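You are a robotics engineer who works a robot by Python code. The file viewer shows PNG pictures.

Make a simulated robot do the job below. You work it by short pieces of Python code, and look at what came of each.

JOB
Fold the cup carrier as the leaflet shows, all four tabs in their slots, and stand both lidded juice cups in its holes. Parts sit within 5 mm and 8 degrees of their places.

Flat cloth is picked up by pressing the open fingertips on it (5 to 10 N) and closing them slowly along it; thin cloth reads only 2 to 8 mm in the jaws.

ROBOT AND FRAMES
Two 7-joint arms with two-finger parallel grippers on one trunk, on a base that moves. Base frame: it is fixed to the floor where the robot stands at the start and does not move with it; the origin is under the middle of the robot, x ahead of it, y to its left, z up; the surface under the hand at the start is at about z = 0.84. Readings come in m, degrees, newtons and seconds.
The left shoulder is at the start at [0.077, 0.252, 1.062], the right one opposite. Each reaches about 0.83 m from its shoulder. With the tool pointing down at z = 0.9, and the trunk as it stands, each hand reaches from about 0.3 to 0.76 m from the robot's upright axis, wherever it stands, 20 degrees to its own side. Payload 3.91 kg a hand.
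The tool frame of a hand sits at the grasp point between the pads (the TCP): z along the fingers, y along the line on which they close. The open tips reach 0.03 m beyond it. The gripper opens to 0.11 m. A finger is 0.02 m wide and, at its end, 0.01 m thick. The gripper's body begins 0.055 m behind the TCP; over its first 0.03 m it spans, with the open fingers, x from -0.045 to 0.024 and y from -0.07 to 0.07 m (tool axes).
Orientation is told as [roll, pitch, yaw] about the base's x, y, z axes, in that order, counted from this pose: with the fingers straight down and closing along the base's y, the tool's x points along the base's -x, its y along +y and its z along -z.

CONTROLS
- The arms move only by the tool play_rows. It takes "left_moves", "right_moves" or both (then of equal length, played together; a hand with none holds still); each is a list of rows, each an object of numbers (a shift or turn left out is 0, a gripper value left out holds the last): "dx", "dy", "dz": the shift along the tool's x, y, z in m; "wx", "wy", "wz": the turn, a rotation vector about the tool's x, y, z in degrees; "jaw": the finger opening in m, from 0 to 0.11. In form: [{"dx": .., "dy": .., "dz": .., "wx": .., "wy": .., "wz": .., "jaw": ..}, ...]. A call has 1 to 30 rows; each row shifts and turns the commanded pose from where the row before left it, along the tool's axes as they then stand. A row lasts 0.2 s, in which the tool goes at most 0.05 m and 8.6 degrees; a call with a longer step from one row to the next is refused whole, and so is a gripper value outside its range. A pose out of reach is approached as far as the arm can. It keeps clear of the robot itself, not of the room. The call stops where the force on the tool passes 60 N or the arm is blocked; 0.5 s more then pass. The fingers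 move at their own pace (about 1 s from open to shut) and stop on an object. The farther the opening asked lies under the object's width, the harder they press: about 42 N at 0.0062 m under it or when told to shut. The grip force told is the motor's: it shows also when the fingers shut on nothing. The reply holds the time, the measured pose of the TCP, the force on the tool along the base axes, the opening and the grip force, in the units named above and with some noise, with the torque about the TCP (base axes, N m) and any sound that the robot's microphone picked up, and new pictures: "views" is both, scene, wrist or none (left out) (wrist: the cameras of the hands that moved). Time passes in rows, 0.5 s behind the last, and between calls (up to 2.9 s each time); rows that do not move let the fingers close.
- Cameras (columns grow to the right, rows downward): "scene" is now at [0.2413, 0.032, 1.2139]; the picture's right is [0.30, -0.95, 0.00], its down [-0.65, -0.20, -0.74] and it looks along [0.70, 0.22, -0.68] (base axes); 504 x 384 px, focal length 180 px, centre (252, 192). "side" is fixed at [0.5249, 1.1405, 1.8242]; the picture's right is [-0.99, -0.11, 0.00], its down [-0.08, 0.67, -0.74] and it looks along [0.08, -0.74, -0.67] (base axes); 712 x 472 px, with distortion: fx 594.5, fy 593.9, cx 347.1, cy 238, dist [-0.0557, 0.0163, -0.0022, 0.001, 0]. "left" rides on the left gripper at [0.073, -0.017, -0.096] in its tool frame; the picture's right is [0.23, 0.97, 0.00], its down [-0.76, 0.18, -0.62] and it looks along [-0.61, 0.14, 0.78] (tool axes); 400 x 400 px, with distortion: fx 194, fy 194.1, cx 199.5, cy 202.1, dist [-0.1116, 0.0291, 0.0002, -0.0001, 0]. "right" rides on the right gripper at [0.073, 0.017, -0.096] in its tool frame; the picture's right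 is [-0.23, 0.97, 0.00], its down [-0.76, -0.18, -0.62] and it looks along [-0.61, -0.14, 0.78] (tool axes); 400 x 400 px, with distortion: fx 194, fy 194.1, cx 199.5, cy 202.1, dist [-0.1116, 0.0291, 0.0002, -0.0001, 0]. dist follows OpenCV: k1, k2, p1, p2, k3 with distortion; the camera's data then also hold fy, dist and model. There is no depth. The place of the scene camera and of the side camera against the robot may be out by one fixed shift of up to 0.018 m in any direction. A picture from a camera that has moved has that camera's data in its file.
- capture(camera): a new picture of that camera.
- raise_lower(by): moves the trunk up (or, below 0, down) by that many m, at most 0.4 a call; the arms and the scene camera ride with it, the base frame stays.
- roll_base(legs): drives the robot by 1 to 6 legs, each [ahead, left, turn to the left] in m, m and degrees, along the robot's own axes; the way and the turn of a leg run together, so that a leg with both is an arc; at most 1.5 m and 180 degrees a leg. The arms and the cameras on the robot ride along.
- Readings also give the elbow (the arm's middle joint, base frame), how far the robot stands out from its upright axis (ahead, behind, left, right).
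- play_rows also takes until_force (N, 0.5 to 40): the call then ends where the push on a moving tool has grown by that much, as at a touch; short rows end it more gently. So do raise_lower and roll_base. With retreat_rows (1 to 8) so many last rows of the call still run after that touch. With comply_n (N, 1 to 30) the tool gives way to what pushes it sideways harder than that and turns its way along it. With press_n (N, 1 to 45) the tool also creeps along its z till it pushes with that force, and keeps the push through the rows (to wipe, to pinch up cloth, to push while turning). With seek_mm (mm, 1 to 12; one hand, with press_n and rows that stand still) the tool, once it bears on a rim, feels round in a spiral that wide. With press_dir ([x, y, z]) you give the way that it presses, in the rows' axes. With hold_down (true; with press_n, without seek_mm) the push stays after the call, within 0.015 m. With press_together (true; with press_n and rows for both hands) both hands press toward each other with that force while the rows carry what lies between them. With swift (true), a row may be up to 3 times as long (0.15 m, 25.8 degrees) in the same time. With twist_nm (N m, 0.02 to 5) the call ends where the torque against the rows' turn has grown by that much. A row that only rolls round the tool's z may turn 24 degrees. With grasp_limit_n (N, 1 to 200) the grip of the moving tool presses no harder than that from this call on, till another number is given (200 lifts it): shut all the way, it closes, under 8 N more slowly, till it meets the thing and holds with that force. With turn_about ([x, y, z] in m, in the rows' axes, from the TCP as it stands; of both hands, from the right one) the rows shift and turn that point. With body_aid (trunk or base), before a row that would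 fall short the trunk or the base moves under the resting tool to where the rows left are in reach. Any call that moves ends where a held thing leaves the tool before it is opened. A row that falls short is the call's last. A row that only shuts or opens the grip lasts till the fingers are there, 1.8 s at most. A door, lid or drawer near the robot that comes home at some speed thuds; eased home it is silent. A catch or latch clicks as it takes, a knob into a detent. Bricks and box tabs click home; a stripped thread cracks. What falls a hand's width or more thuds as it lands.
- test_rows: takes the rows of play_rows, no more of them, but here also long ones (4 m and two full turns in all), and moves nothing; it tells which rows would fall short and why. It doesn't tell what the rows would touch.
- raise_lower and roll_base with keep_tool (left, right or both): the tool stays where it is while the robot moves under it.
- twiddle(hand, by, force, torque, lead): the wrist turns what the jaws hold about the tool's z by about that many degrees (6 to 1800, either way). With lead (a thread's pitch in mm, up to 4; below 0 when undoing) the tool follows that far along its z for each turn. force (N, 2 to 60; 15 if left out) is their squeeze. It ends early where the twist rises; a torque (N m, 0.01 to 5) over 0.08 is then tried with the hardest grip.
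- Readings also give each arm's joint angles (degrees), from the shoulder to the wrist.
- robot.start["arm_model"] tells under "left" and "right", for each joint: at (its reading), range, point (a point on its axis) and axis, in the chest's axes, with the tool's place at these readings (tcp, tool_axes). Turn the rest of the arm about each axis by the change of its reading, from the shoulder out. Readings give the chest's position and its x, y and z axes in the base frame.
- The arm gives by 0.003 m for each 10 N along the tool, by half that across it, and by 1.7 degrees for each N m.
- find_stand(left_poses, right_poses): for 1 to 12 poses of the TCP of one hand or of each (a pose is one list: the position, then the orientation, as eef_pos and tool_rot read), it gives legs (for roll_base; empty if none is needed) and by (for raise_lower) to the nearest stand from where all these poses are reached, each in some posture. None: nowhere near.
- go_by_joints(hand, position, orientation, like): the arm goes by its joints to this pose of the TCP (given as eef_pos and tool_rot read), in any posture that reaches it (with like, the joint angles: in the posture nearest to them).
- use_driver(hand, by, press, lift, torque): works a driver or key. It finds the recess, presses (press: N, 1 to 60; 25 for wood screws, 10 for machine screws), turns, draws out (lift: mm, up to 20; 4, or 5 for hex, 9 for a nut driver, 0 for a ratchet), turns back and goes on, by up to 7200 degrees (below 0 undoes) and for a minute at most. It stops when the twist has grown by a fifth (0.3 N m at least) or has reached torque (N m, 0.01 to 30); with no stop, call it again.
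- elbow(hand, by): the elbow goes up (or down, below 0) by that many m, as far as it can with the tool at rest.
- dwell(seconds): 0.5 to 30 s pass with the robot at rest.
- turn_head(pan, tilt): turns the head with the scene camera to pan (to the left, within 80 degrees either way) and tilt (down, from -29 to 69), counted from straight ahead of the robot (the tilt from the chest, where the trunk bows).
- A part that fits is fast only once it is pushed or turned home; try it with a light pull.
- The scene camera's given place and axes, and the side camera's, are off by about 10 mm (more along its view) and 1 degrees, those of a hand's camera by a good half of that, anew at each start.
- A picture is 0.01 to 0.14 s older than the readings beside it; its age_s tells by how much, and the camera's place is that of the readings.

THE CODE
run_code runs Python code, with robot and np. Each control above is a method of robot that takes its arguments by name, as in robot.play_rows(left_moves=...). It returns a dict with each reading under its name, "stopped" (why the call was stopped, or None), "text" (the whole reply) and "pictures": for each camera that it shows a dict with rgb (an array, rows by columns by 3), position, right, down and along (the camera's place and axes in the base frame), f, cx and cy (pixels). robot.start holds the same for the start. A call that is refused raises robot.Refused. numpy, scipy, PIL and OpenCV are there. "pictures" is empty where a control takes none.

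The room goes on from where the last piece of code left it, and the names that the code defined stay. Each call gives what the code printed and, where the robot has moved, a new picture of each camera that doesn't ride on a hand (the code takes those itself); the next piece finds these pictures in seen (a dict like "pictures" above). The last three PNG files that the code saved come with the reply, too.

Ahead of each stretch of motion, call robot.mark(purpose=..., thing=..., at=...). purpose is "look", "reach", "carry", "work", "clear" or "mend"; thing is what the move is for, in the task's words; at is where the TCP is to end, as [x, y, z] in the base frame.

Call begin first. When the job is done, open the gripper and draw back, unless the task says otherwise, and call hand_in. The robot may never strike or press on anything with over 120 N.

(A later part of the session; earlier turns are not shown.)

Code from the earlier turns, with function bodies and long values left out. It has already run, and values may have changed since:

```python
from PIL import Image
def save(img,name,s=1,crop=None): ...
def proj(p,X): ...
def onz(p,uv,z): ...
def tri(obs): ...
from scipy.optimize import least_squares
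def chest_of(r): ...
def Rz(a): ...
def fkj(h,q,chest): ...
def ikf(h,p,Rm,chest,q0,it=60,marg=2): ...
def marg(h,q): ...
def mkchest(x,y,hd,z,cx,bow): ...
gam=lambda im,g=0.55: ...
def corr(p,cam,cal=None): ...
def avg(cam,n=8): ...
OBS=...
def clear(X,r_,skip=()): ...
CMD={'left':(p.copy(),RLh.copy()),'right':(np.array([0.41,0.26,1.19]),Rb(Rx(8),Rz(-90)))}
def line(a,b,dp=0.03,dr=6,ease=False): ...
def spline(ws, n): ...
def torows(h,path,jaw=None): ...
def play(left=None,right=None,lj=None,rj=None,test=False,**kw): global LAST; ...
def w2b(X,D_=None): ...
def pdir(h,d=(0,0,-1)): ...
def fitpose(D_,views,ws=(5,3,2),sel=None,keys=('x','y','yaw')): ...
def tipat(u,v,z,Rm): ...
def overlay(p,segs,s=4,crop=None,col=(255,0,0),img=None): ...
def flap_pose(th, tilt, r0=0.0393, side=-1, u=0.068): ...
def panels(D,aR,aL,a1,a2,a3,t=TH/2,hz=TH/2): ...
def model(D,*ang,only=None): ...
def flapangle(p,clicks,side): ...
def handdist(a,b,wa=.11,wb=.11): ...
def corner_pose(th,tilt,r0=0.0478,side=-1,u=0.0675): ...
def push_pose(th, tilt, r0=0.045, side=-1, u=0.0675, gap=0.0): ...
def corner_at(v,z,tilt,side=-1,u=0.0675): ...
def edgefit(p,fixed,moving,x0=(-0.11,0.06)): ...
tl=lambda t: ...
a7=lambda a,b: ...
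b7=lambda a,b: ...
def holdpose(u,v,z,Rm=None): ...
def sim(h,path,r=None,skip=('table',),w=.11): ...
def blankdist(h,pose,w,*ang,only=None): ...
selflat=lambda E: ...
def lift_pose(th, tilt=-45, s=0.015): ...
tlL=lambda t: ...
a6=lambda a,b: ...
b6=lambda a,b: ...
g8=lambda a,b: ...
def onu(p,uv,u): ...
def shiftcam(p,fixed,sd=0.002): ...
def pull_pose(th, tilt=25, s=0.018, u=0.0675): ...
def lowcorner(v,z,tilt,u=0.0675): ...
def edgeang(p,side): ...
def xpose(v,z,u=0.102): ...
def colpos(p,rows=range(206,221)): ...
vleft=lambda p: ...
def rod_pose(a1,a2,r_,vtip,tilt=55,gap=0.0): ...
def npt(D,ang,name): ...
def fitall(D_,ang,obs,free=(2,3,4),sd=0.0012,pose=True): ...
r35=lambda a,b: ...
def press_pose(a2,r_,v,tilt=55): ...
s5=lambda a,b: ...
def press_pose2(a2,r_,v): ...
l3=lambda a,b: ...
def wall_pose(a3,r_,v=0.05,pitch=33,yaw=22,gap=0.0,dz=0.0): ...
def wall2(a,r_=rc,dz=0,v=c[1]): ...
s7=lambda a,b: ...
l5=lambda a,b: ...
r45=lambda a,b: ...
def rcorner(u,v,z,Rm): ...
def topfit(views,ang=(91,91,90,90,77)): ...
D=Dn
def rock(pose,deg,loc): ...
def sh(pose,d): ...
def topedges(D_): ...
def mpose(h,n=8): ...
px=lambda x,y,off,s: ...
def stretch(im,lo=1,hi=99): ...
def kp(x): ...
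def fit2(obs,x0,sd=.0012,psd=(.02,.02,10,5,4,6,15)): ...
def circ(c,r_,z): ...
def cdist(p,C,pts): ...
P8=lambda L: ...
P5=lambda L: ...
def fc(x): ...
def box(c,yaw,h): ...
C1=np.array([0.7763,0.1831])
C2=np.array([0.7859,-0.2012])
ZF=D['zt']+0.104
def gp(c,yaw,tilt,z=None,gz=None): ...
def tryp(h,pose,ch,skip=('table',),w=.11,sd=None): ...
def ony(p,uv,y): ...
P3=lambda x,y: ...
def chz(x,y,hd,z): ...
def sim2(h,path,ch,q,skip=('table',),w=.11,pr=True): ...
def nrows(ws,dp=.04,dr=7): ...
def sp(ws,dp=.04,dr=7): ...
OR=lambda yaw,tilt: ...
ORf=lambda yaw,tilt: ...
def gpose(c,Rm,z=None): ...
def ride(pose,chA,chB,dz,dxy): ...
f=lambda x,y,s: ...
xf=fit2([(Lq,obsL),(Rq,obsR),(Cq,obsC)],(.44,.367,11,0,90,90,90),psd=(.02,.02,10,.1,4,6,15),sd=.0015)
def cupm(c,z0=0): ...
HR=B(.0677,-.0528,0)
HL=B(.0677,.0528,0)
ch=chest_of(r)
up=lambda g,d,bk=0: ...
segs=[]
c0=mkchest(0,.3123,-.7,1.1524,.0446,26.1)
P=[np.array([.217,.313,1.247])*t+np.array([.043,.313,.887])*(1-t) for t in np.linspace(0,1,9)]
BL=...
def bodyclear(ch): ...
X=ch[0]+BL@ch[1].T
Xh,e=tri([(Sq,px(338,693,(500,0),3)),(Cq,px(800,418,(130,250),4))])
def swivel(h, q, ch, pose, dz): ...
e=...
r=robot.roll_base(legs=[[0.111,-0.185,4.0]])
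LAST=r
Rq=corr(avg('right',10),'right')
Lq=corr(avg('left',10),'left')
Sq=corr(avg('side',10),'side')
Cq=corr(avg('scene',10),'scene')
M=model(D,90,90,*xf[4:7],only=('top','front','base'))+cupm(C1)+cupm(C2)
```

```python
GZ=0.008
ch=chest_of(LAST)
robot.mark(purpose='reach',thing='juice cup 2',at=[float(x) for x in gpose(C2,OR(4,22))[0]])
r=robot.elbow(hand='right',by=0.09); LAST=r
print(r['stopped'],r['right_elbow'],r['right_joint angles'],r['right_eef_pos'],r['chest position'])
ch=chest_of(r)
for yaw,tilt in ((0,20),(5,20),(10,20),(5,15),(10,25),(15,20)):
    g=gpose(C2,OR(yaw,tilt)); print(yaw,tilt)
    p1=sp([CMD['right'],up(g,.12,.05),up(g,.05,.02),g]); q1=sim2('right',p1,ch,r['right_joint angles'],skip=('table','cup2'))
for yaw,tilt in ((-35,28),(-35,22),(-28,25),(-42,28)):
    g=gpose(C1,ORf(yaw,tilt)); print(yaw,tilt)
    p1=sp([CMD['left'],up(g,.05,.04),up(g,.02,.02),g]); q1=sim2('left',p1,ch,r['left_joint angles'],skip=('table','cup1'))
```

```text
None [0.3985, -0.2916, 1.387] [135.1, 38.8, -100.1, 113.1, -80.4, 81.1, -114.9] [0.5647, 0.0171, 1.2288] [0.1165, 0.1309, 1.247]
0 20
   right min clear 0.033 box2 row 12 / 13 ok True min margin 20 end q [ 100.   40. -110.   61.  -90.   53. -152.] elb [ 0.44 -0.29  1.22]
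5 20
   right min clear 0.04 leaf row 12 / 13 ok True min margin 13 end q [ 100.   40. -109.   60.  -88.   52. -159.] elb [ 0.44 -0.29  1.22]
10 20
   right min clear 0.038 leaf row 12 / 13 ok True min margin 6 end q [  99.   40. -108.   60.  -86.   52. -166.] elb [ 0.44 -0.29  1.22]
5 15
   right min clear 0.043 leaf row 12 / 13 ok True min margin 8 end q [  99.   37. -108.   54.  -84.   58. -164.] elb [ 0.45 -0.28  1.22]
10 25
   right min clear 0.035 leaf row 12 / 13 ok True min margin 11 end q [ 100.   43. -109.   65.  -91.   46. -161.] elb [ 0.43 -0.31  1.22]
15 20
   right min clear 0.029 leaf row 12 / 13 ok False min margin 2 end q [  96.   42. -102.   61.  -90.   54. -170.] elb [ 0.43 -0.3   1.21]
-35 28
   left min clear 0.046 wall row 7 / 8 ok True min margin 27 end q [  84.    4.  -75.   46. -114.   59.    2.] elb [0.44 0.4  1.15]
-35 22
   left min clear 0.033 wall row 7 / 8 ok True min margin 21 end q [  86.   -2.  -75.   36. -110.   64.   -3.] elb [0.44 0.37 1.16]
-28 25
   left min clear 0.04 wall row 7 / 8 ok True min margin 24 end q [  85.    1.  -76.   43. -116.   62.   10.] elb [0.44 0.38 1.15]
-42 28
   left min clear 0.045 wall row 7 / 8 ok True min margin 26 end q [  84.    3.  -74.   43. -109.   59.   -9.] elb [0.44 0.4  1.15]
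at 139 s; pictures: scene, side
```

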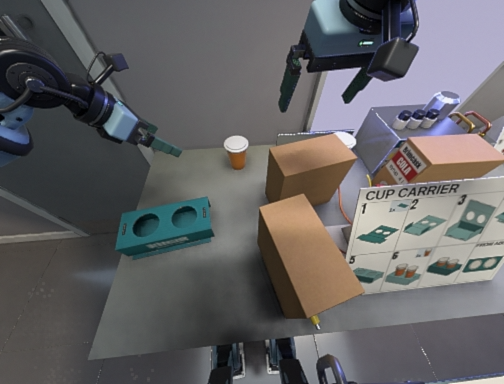

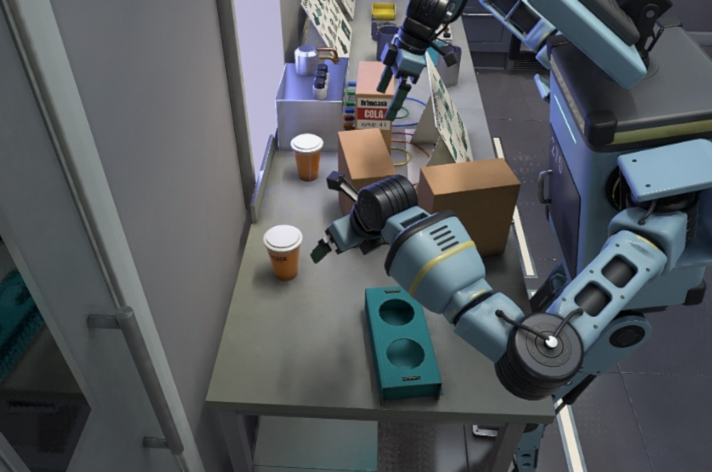

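```python
def boxsegs(b):
    c,R_,h=b; S=[]
    for z in(-1,1): S.append([c+R_@(h*[a,b_,z]) for a,b_ in((-1,-1),(1,-1),(1,1),(-1,1),(-1,-1))])
    return S
SG=sum([boxsegs(OBS[k]) for k in('box1','box2','cola','leaf','disp')],[])
Image.fromarray(overlay(Rq,SG,s=2.5,img=gam(Rq['rgb']))).save('a.png')
Image.fromarray(overlay(Cq,SG,s=2.5,img=gam(Cq['rgb']))).save('b.png')
gR=gpose(C2,OR(3,20)); gL=gpose(C1,ORf(-36,28))
preR=up(gR,.045,.03); preL=up(gL,.03,.04)
n=11
pathR=spline([CMD['right'],(np.array([.68,-.14,1.165]),OR(7,20)),up(gR,.11,.04),preR],n)
pathL=spline([CMD['left'],up(gL,.075,.085),preL],n)
sim('right',pathR,skip=('table',)); sim('left',pathL,skip=('table',))
t=play(left=pathL,right=pathR,test=True)
print(np.round([np.linalg.norm(a[0]-b[0]) for a,b in zip(pathR[:-1],pathR[1:])],3))
```

```text
right min clear 0.043 cup2 row 10 all ok True min margin 18 end q [ 108.   44. -110.   68.  -89.   60. -153.] elb [ 0.42 -0.31  1.26]
left min clear 0.033 cup1 row 10 all ok True min margin 33 end q [  88.   10.  -74.   59. -112.   66.    7.] elb [0.44 0.44 1.17]
every row is in reach
[0.038 0.037 0.037 0.036 0.037 0.044 0.041 0.029 0.033 0.041]
at 139 s; pictures: scene, side, a.png, b.png
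```

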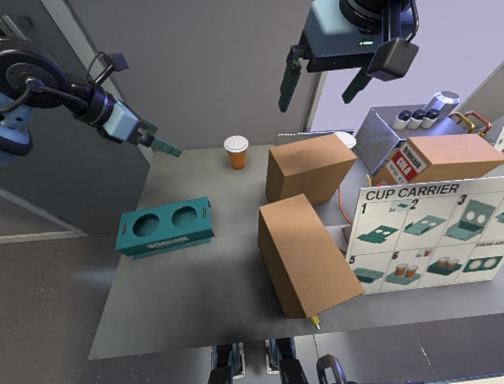

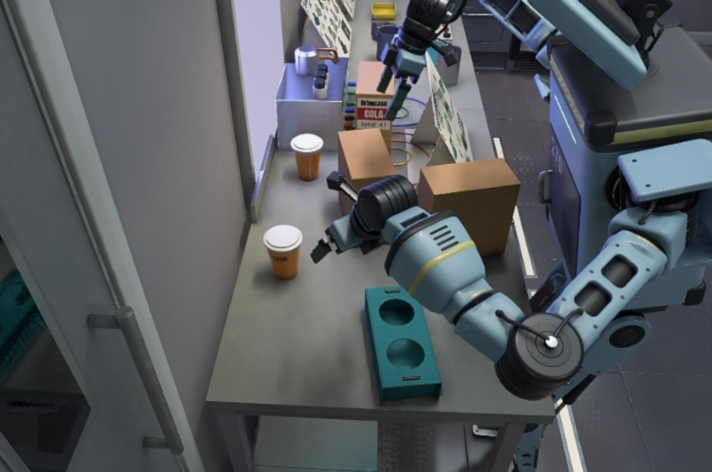

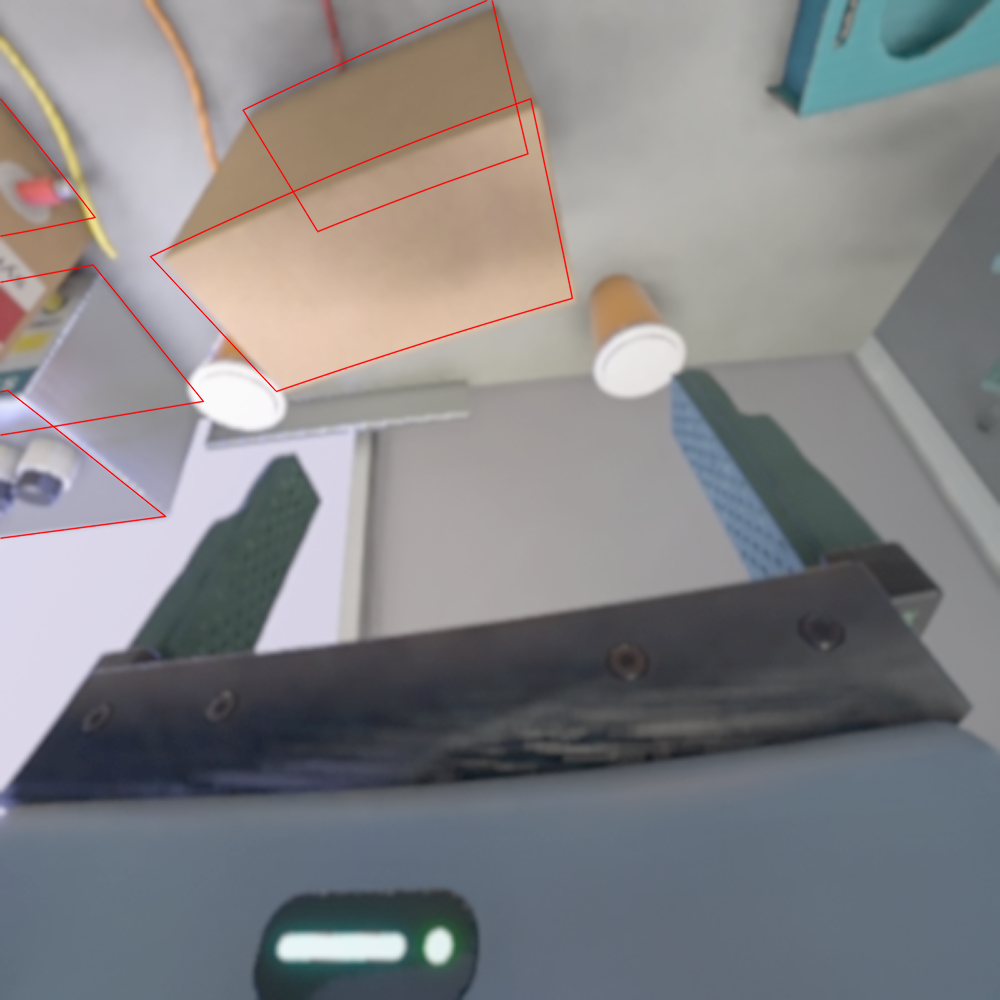

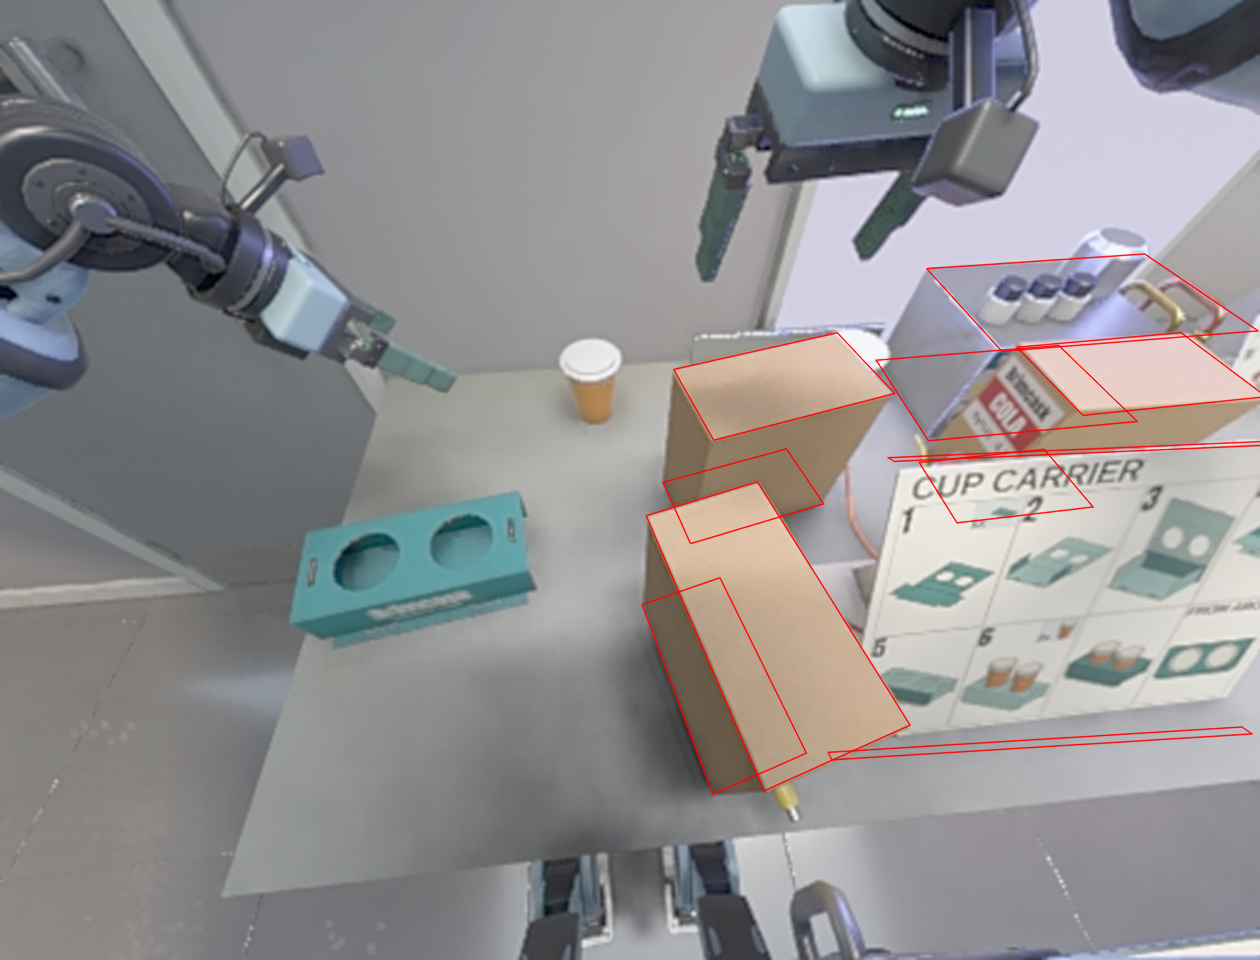

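```python
def spe(ws,n):
    # spline with a gentle start and end
    fine=[ws[0]]+spline(ws,200); t=np.arange(1,n+1)/n; s=.6*t+.4*(3*t**2-2*t**3)
    return [fine[int(round(x*200))] for x in s]
pathR=spe([CMD['right'],(np.array([.68,-.14,1.165]),OR(7,20)),up(gR,.11,.04),preR],12)
pathL=spe([CMD['left'],up(gL,.075,.085),preL],12)
print(np.round([np.linalg.norm(a[0]-b[0]) for a,b in zip(pathR[:-1],pathR[1:])],3))
robot.mark(purpose='reach',thing='both juice cups',at=[float(x) for x in gR[0]])
r=play(left=pathL,right=pathR)
Rq=corr(avg('right',10),'right'); Lq=corr(avg('left',10),'left')
M=cupm(C1)+cupm(C2)
Image.fromarray(overlay(Lq,M,s=3,img=gam(Lq['rgb'],.8))).save('a.png')
Image.fromarray(overlay(Rq,M,s=3,img=gam(Rq['rgb'],.8))).save('b.png')
```

```text
[0.03  0.033 0.039 0.038 0.039 0.045 0.045 0.035 0.025 0.029 0.028]
left at [0.7574 0.1977 1.0138] err mm [-0.7  1.3 -1.1] rot [-0.2 -0.   0.2] F [0.2, 0.2, 0.8] T [-0.04, 0.01, -0.02] w 0.1097 0.0 elb [0.4403, 0.435, 1.1705] q [87.4, 10.1, -73.8, 58.7, -112.1, 66.2, 6.8]
right at [ 0.7708 -0.2032  1.0239] err mm [-2.1 -1.3  0.7] rot [-0.3 -0.2  0.1] F [0.4, 0.2, -0.6] T [-0.01, 0.02, 0.0] w 0.11 0.2 elb [0.4233, -0.3148, 1.2644] q [108.2, 44.1, -110.0, 68.8, -89.2, 59.4, -153.0]
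  | left joints allow a turn about the tool's z of: [180.0, -190.0]
  | right joints allow a turn about the tool's z of: [320.0, -10.0]
at 143 s; pictures: scene, side, a.png, b.png
```

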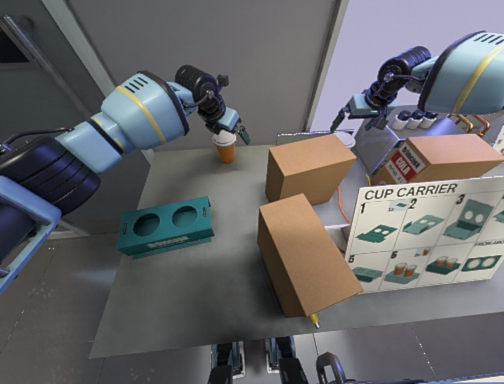

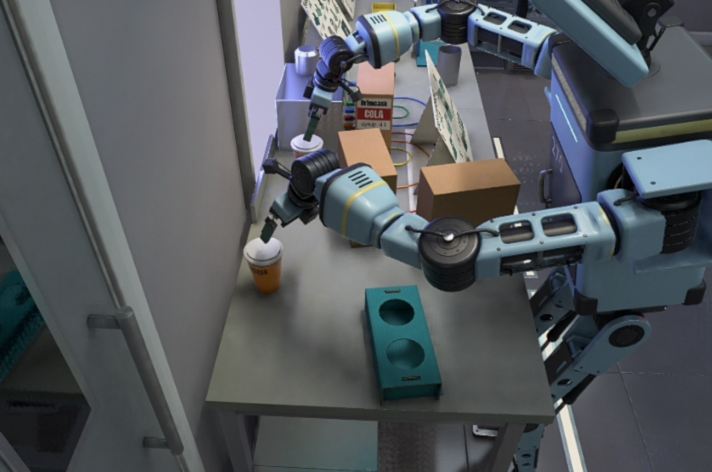

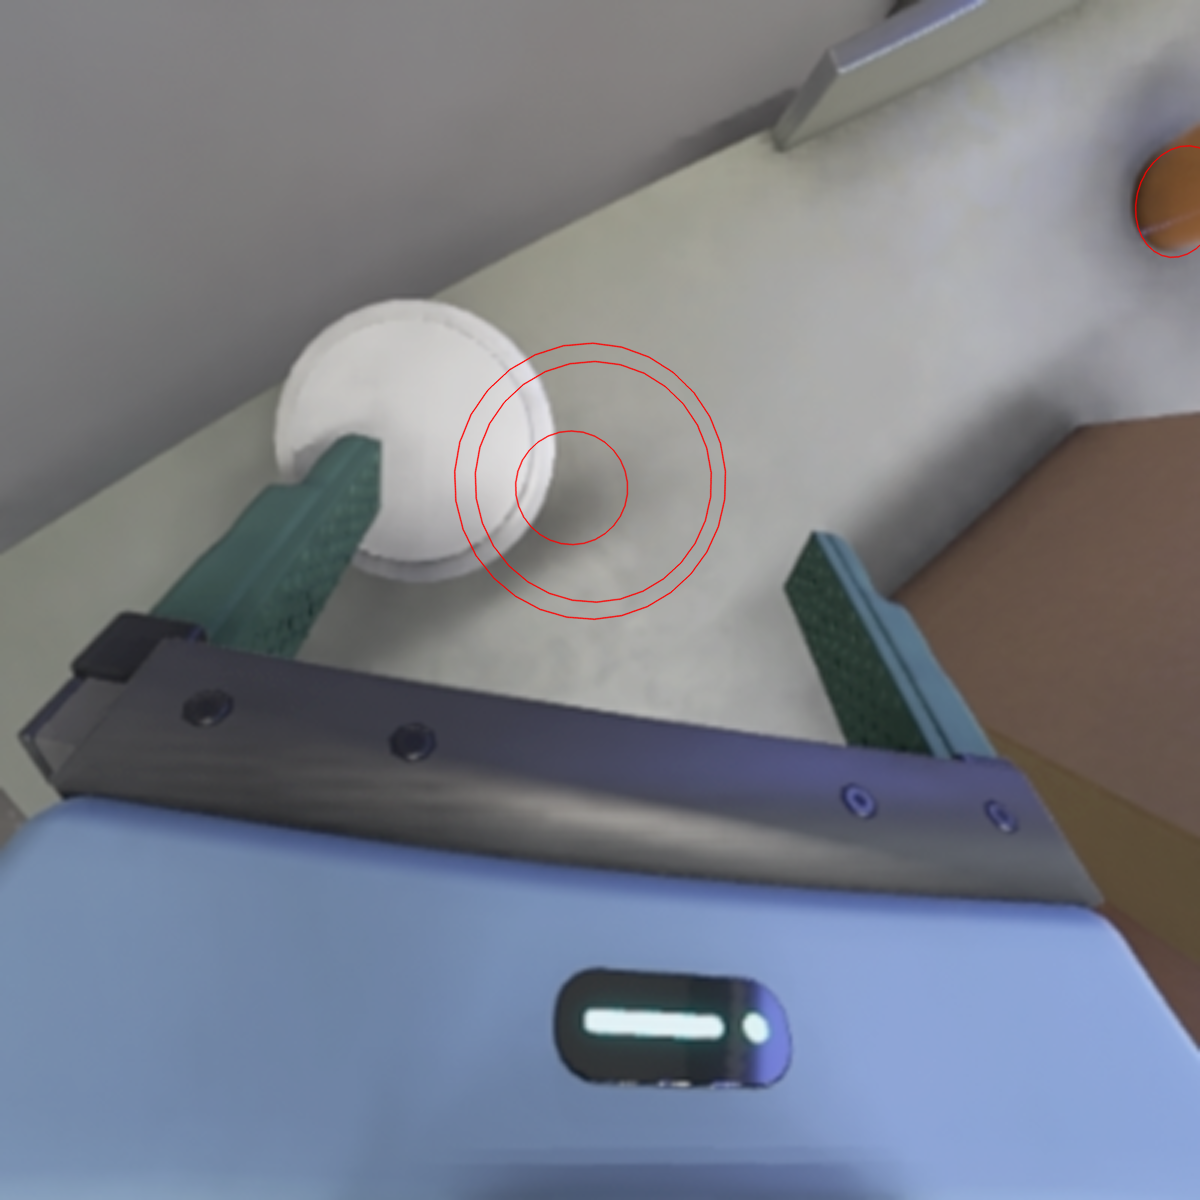

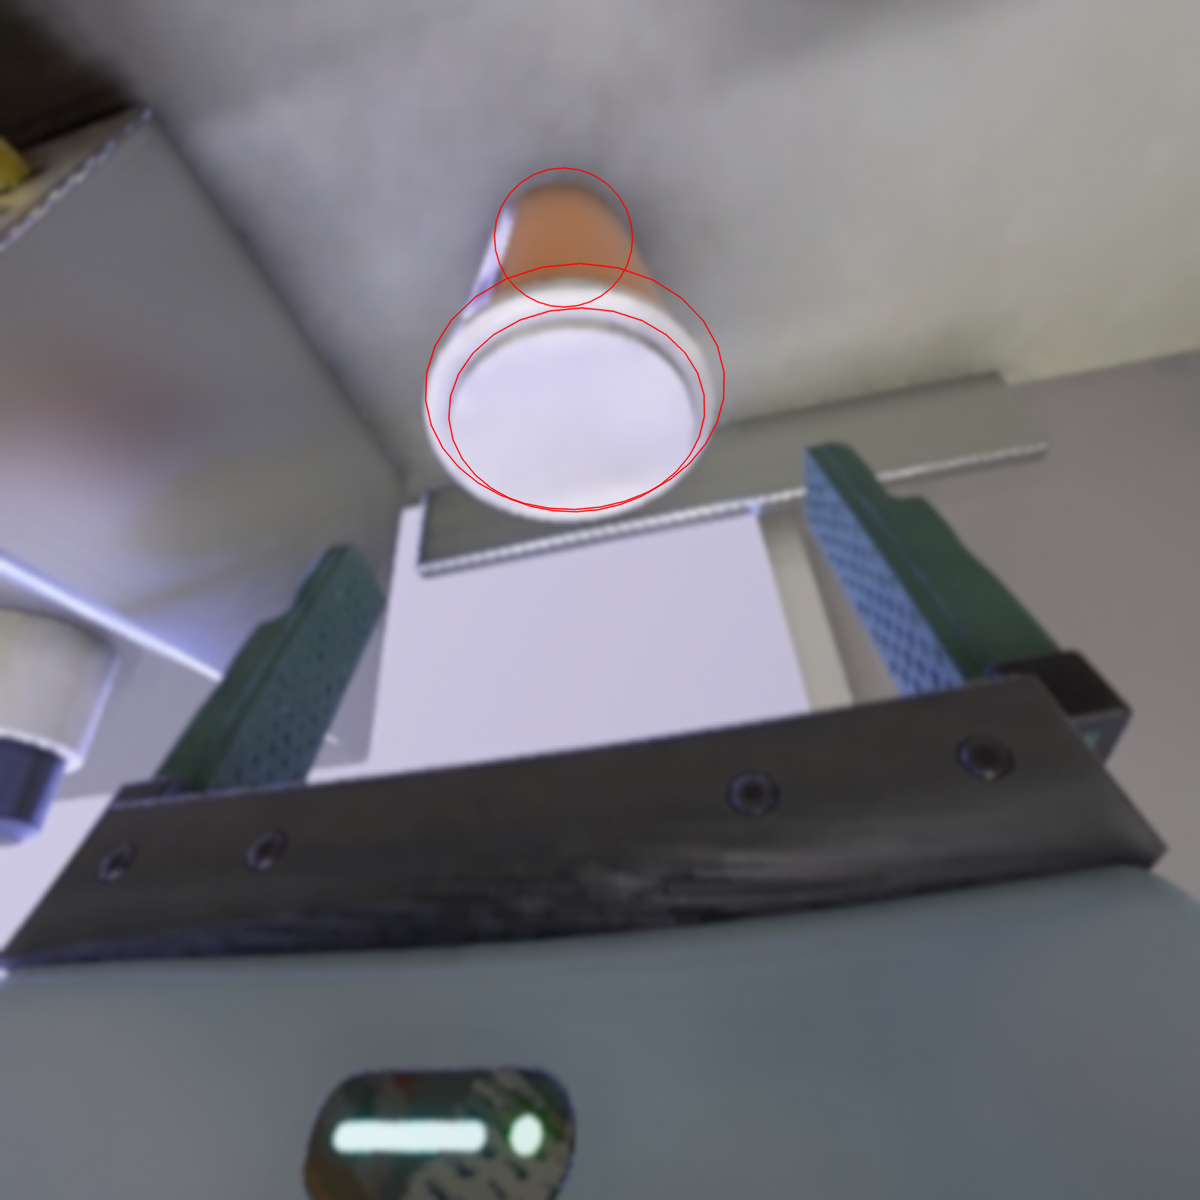

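```python
Sq=corr(avg('side',10),'side'); Cq=corr(avg('scene',10),'scene'); Lq2=corr(avg('left',10),'left'); Rq=corr(avg('right',10),'right')
print('left picture change',np.abs(Lq2['f32']-Lq['f32']).mean())
from scipy import ndimage as ndi
def edgepts(p,c0,rad,z,ths,span=8,sign=-1):
    # strongest bright-to-dark step along the normals of the projected circle
    g=p['f32'].mean(2); cc=proj(p,np.array([c0[0],c0[1],D['zt']+z])); out=[]
    for t in ths:
        q=proj(p,np.array([c0[0]+rad*np.cos(t),c0[1]+rad*np.sin(t),D['zt']+z])); n=(q-cc)/np.linalg.norm(q-cc)
        s=np.arange(-span,span,.1); v=ndi.map_coordinates(g,[q[1]+n[1]*s,q[0]+n[0]*s],order=3); d=ndi.gaussian_filter1d(v,4,order=1)*sign
        i=np.argmax(d); out.append((q+n*s[i],d[i]))
    return out
c1=onz(Lq2,px(415,440,(0,0),3),D['zt']+.1068)[0]; print(c1)
Lq=Lq2
Image.fromarray(overlay(Lq,cupm(c1),s=8,crop=(80,85,200,205),img=gam(Lq['rgb'],.8))).save('a.png')
save(gam(Rq['rgb'],.8),'b.png',8,(130,50,255,185))
Image.fromarray(overlay(Sq,cupm(c1)+cupm(C2),s=6,crop=(220,120,340,305),img=gam(Sq['rgb'],.8))).save('c.png')
```

```text
left picture change 0.97753996
[0.812  0.2281 0.9453]
at 143 s; pictures: a.png, b.png, c.png
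```

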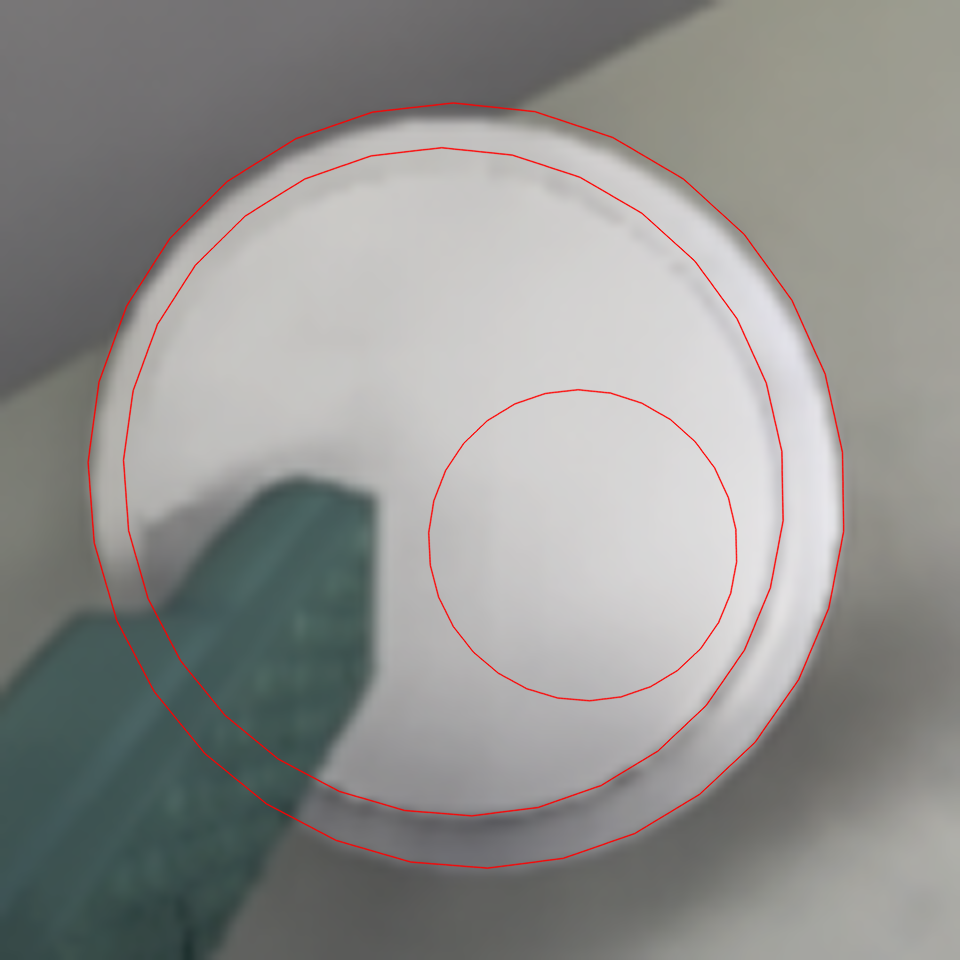

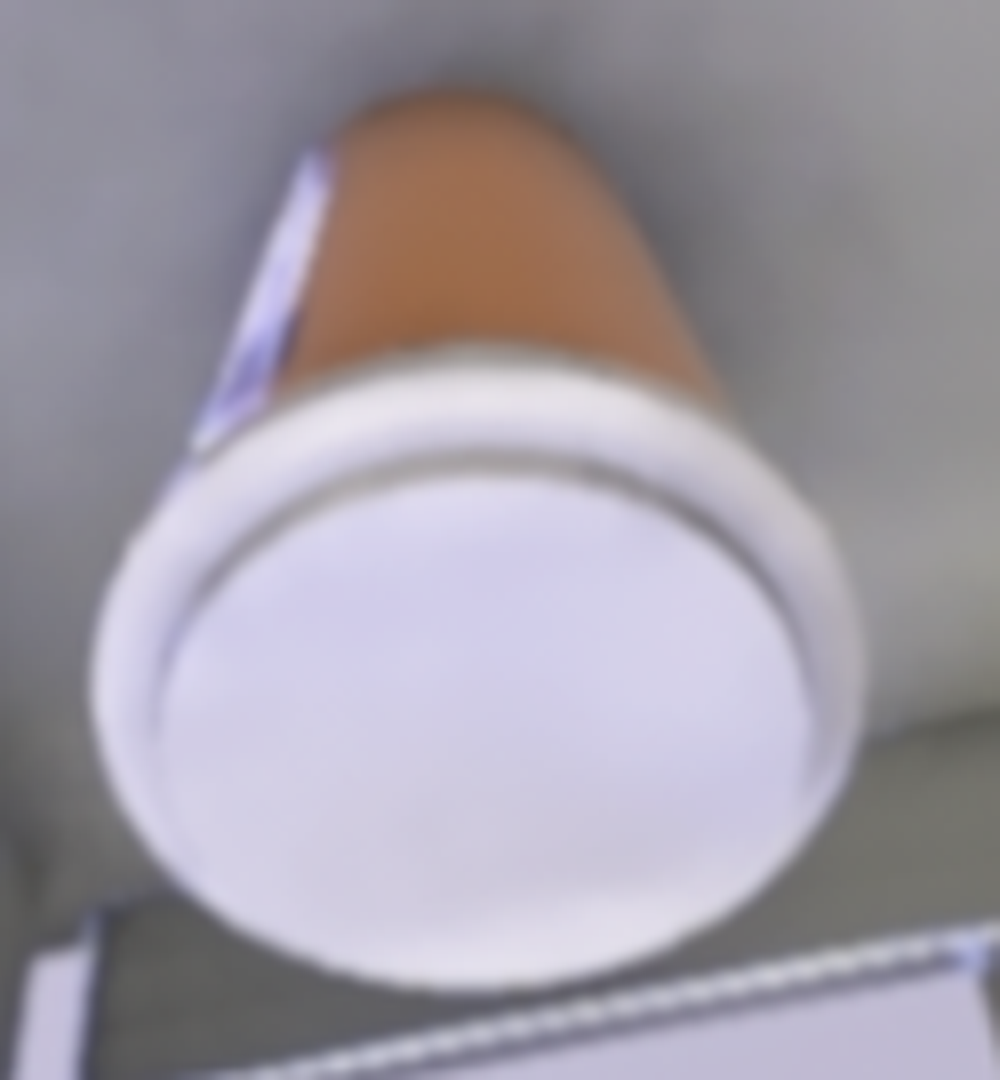

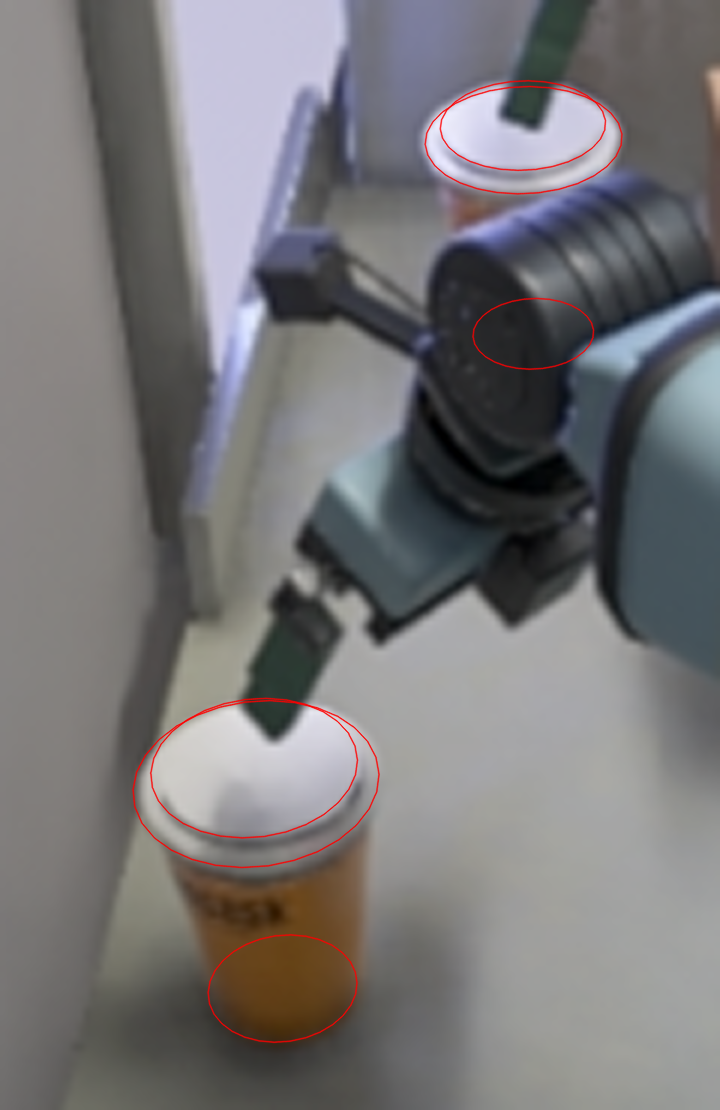

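```python
def fitlid(p,c0,ths,rad=.0441,z=.1068,free_r=False):
    c=np.array(c0[:2],float)
    for it in range(3):
        E=[e[0] for e in edgepts(p,c,rad,z,ths,span=8 if it==0 else 3)]
        s=least_squares(lambda x:cdist(p,circ(x[:2],x[2] if free_r else rad,z),E),np.r_[c,rad] if free_r else c,x_scale=.001,loss='soft_l1',f_scale=.4); c=s.x[:2]
    print(s.x.round(4),'rms',s.fun.std().round(2)); return s.x
T1=np.radians(np.arange(0,360,10))
uv=proj(Lq,circ(c1,.0441,.1068)[::1]); 
T1=[t for t in T1 if not (lambda q:q[0]<125 and q[1]>150)(proj(Lq,np.array([c1[0]+.0441*np.cos(t),c1[1]+.0441*np.sin(t),D['zt']+.1068])))]
x1=fitlid(Lq,c1,T1); fitlid(Lq,c1,T1,free_r=True)
Q=lambda L:[px(x,y,(130,50),8) for x,y in L]
fl=Q([(90,680),(866,670),(480,995),(480,362),(250,440),(720,440),(200,905),(770,880),(120,570),(830,540)])
dm=Q([(480,475),(160,700),(812,720),(260,550),(700,545)]); bt=Q([(460,88),(350,125),(570,135)])
def f2(x):
    q=dict(Rq); q['position']=Rq['position']+[0,0,x[2]]
    return np.r_[cdist(q,circ(x[:2],x[3],.1068),fl),cdist(q,circ(x[:2],.0369,.1143),dm),cdist(q,circ(x[:2],.0275,0),bt)*.5,x[2]/.002*.5]
s=least_squares(f2,np.r_[C2,0,.0441],x_scale=.001); print(s.x.round(4),s.fun.round(1)); x2=s.x
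print('table back edge',[onz(Lq,px(x,y,(0,0),3),D['zt'])[0].round(3) for x,y in((0,553),(270,392),(450,288),(775,130))])
print('side',[onz(Sq,px(x,y,(220,120),6),D['zt'])[0].round(3) for x,y in((62,1105),(125,850),(190,620))])
print('sill',tri([(Lq,px(780,150,(0,0),3)),(Rq,px(1010,385,(0,0),3))]))
```

```text
[0.8109 0.2293] rms 0.41
[0.811  0.2286 0.0434] rms 0.11
[ 0.791  -0.204  -0.0009  0.0438] [-0.  -0.   0.7  0.9 -0.7 -0.7  0.3  0.1 -0.2  0.2  0.9 -0.7 -0.5  0.3 -0.5  0.6  0.2  0.4 -0.2]
table back edge [array([0.871, 0.457, 0.838]), array([0.879, 0.296, 0.838]), array([0.887, 0.196, 0.838]), array([0.897, 0.017, 0.838])]
side [array([0.88 , 0.297, 0.838]), array([0.89 , 0.162, 0.838]), array([0.897, 0.021, 0.838])]
sill (array([0.8884, 0.0206, 0.8461]), [array([ 0.4, -2.8]), array([ 0.9, -2.2])])
at 143 s; pictures: none, as the robot has not moved
```

```python
C1=np.array([0.811,0.2286]); C2=np.array([0.7905,-0.2038])
OBS['wall']=box(np.array([0.884,0.23,1.2])+Rz(3.4)@[.1,0,0],3.4,(.1,2,1.2))
OBS['cup1']=box((*C1,0.896),0,(.044,.044,.057)); OBS['cup2']=box((*C2,0.896),0,(.044,.044,.057))
ch=chest_of(LAST)
for yaw in (-10,-18,-26):
  for tilt in (36,42,48):
    g=gpose(C1,ORf(yaw,tilt)); print(yaw,tilt)
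    p1=sp([CMD['left'],up(g,.035,.04),up(g,.01,.02),g]); q1=sim2('left',p1,ch,LAST['left_joint angles'],skip=('table','cup1'))
    e=gpose(HL,ORf(-60,tilt),ZF+.003)
    p2=sp([g,up(g,.06,.02),up(e,.11),up(e,.05),e]); q2=sim2('left',p2,ch,q1,skip=('table','cup1'),w=.088)
```

```text
-10 36
   left min clear 0.041 wall row 5 / 6 ok True min margin 29 end q [  83.    6.  -77.   47. -130.   53.   34.] elb [0.43 0.41 1.14]
   left min clear 0.047 wall row 0 / 14 ok True min margin 19 end q [ 66.  76. -75. 119. -91.  44. -29.] elb [0.19 0.7  1.19]
-10 42
   left min clear 0.04 wall row 5 / 6 ok True min margin 26 end q [  80.    9.  -78.   54. -138.   50.   41.] elb [0.43 0.43 1.13]
   left min clear 0.048 wall row 0 / 14 ok True min margin 18 end q [ 65.  78. -78. 118. -83.  36. -37.] elb [0.18 0.71 1.19]
-10 48
   left min clear 0.039 wall row 6 / 7 ok True min margin 17 end q [  78.   11.  -77.   58. -147.   46.   47.] elb [0.42 0.44 1.12]
   left min clear 0.048 wall row 0 / 14 ok True min margin 18 end q [ 66.  79. -81. 117. -72.  29. -49.] elb [0.17 0.71 1.19]
-18 36
   left min clear 0.034 wall row 4 / 5 ok True min margin 30 end q [  82.    7.  -76.   47. -124.   51.   21.] elb [0.43 0.41 1.14]
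   left min clear 0.041 wall row 0 / 14 ok True min margin 19 end q [ 64.  76. -73. 119. -91.  44. -29.] elb [0.19 0.7  1.18]
-18 42
   left min clear 0.033 wall row 5 / 6 ok True min margin 32 end q [  80.   10.  -76.   53. -131.   46.   28.] elb [0.43 0.43 1.13]
   left min clear 0.041 wall row 0 / 14 ok True min margin 19 end q [ 63.  77. -75. 118. -84.  37. -37.] elb [0.18 0.71 1.19]
-18 48
   left min clear 0.032 wall row 5 / 6 ok True min margin 24 end q [  78.   13.  -76.   58. -139.   41.   34.] elb [0.42 0.45 1.12]
   left min clear 0.041 wall row 0 / 14 ok True min margin 19 end q [ 63.  79. -78. 117. -73.  30. -49.] elb [0.17 0.71 1.19]
-26 36
   left min clear 0.026 wall row 3 / 4 ok True min margin 30 end q [  82.    7.  -74.   45. -118.   50.    8.] elb [0.43 0.42 1.14]
   left min clear 0.035 wall row 0 / 14 ok True min margin 19 end q [ 62.  76. -71. 119. -91.  44. -29.] elb [0.19 0.7  1.18]
-26 42
   left min clear 0.026 wall row 4 / 5 ok True min margin 34 end q [  79.   11.  -74.   51. -122.   44.   13.] elb [0.43 0.44 1.13]
   left min clear 0.035 wall row 0 / 14 ok True min margin 19 end q [ 60.  77. -72. 118. -84.  37. -37.] elb [0.18 0.71 1.18]
-26 48
   left min clear 0.025 wall row 4 / 5 ok True min margin 34 end q [  77.   14.  -74.   56. -128.   38.   17.] elb [0.42 0.45 1.12]
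   left min clear 0.035 wall row 0 / 14 ok True min margin 19 end q [ 59.  79. -74. 117. -73.  31. -48.] elb [0.17 0.71 1.19]
at 143 s; pictures: none, as the robot has not moved
```

```python
gR=gpose(C2,OR(3,20)); gL=gpose(C1,ORf(-15,36))
preL=up(gL,.025,.035)
pathL=spe([CMD['left'],preL],6)
pathR=spe([CMD['right'],up(gR,.022,.016),gR],6)
sim('right',pathR,skip=('table','cup2')); sim('left',pathL,skip=('table',))
robot.mark(purpose='reach',thing='both juice cups',at=[float(x) for x in gR[0]])
r=play(left=pathL,right=pathR)
Rq=corr(avg('right',10),'right'); Lq=corr(avg('left',10),'left')
M=cupm(C1)+cupm(C2)
Image.fromarray(overlay(Lq,M,s=3,img=gam(Lq['rgb'],.8))).save('a.png')
Image.fromarray(overlay(Rq,M,s=3,img=gam(Rq['rgb'],.8))).save('b.png')
```

```text
right min clear 0.041 leaf row 5 all ok True min margin 14 end q [  99.   39. -110.   58.  -88.   52. -158.] elb [ 0.44 -0.29  1.22]
left min clear 0.024 cup1 row 5 all ok True min margin 34 end q [  85.   13.  -76.   62. -127.   60.   32.] elb [0.43 0.45 1.16]
left at [0.7861 0.2365 1.0035] err mm [-0.5  1.4  1.2] rot [ 0.   0.1 -0.1] F [0.5, 0.9, -0.6] T [0.01, -0.01, -0.01] w 0.1097 0.1 elb [0.4347, 0.4526, 1.1589] q [85.2, 12.9, -75.4, 61.2, -127.1, 60.0, 31.8]
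right at [ 0.7882 -0.2029  0.9516] err mm [0.5 1.  1.6] rot [-0.3 -0.3  0.2] F [0.1, -0.4, 0.0] T [0.0, -0.02, -0.02] w 0.11 0.0 elb [0.439, -0.2846, 1.223] q [99.1, 38.8, -109.0, 58.1, -88.8, 52.7, -157.3]
  | left joints allow a turn about the tool's z of: [210.0, -160.0]
  | right joints allow a turn about the tool's z of: [330.0, -10.0]
at 144 s; pictures: scene, side, a.png, b.png
```

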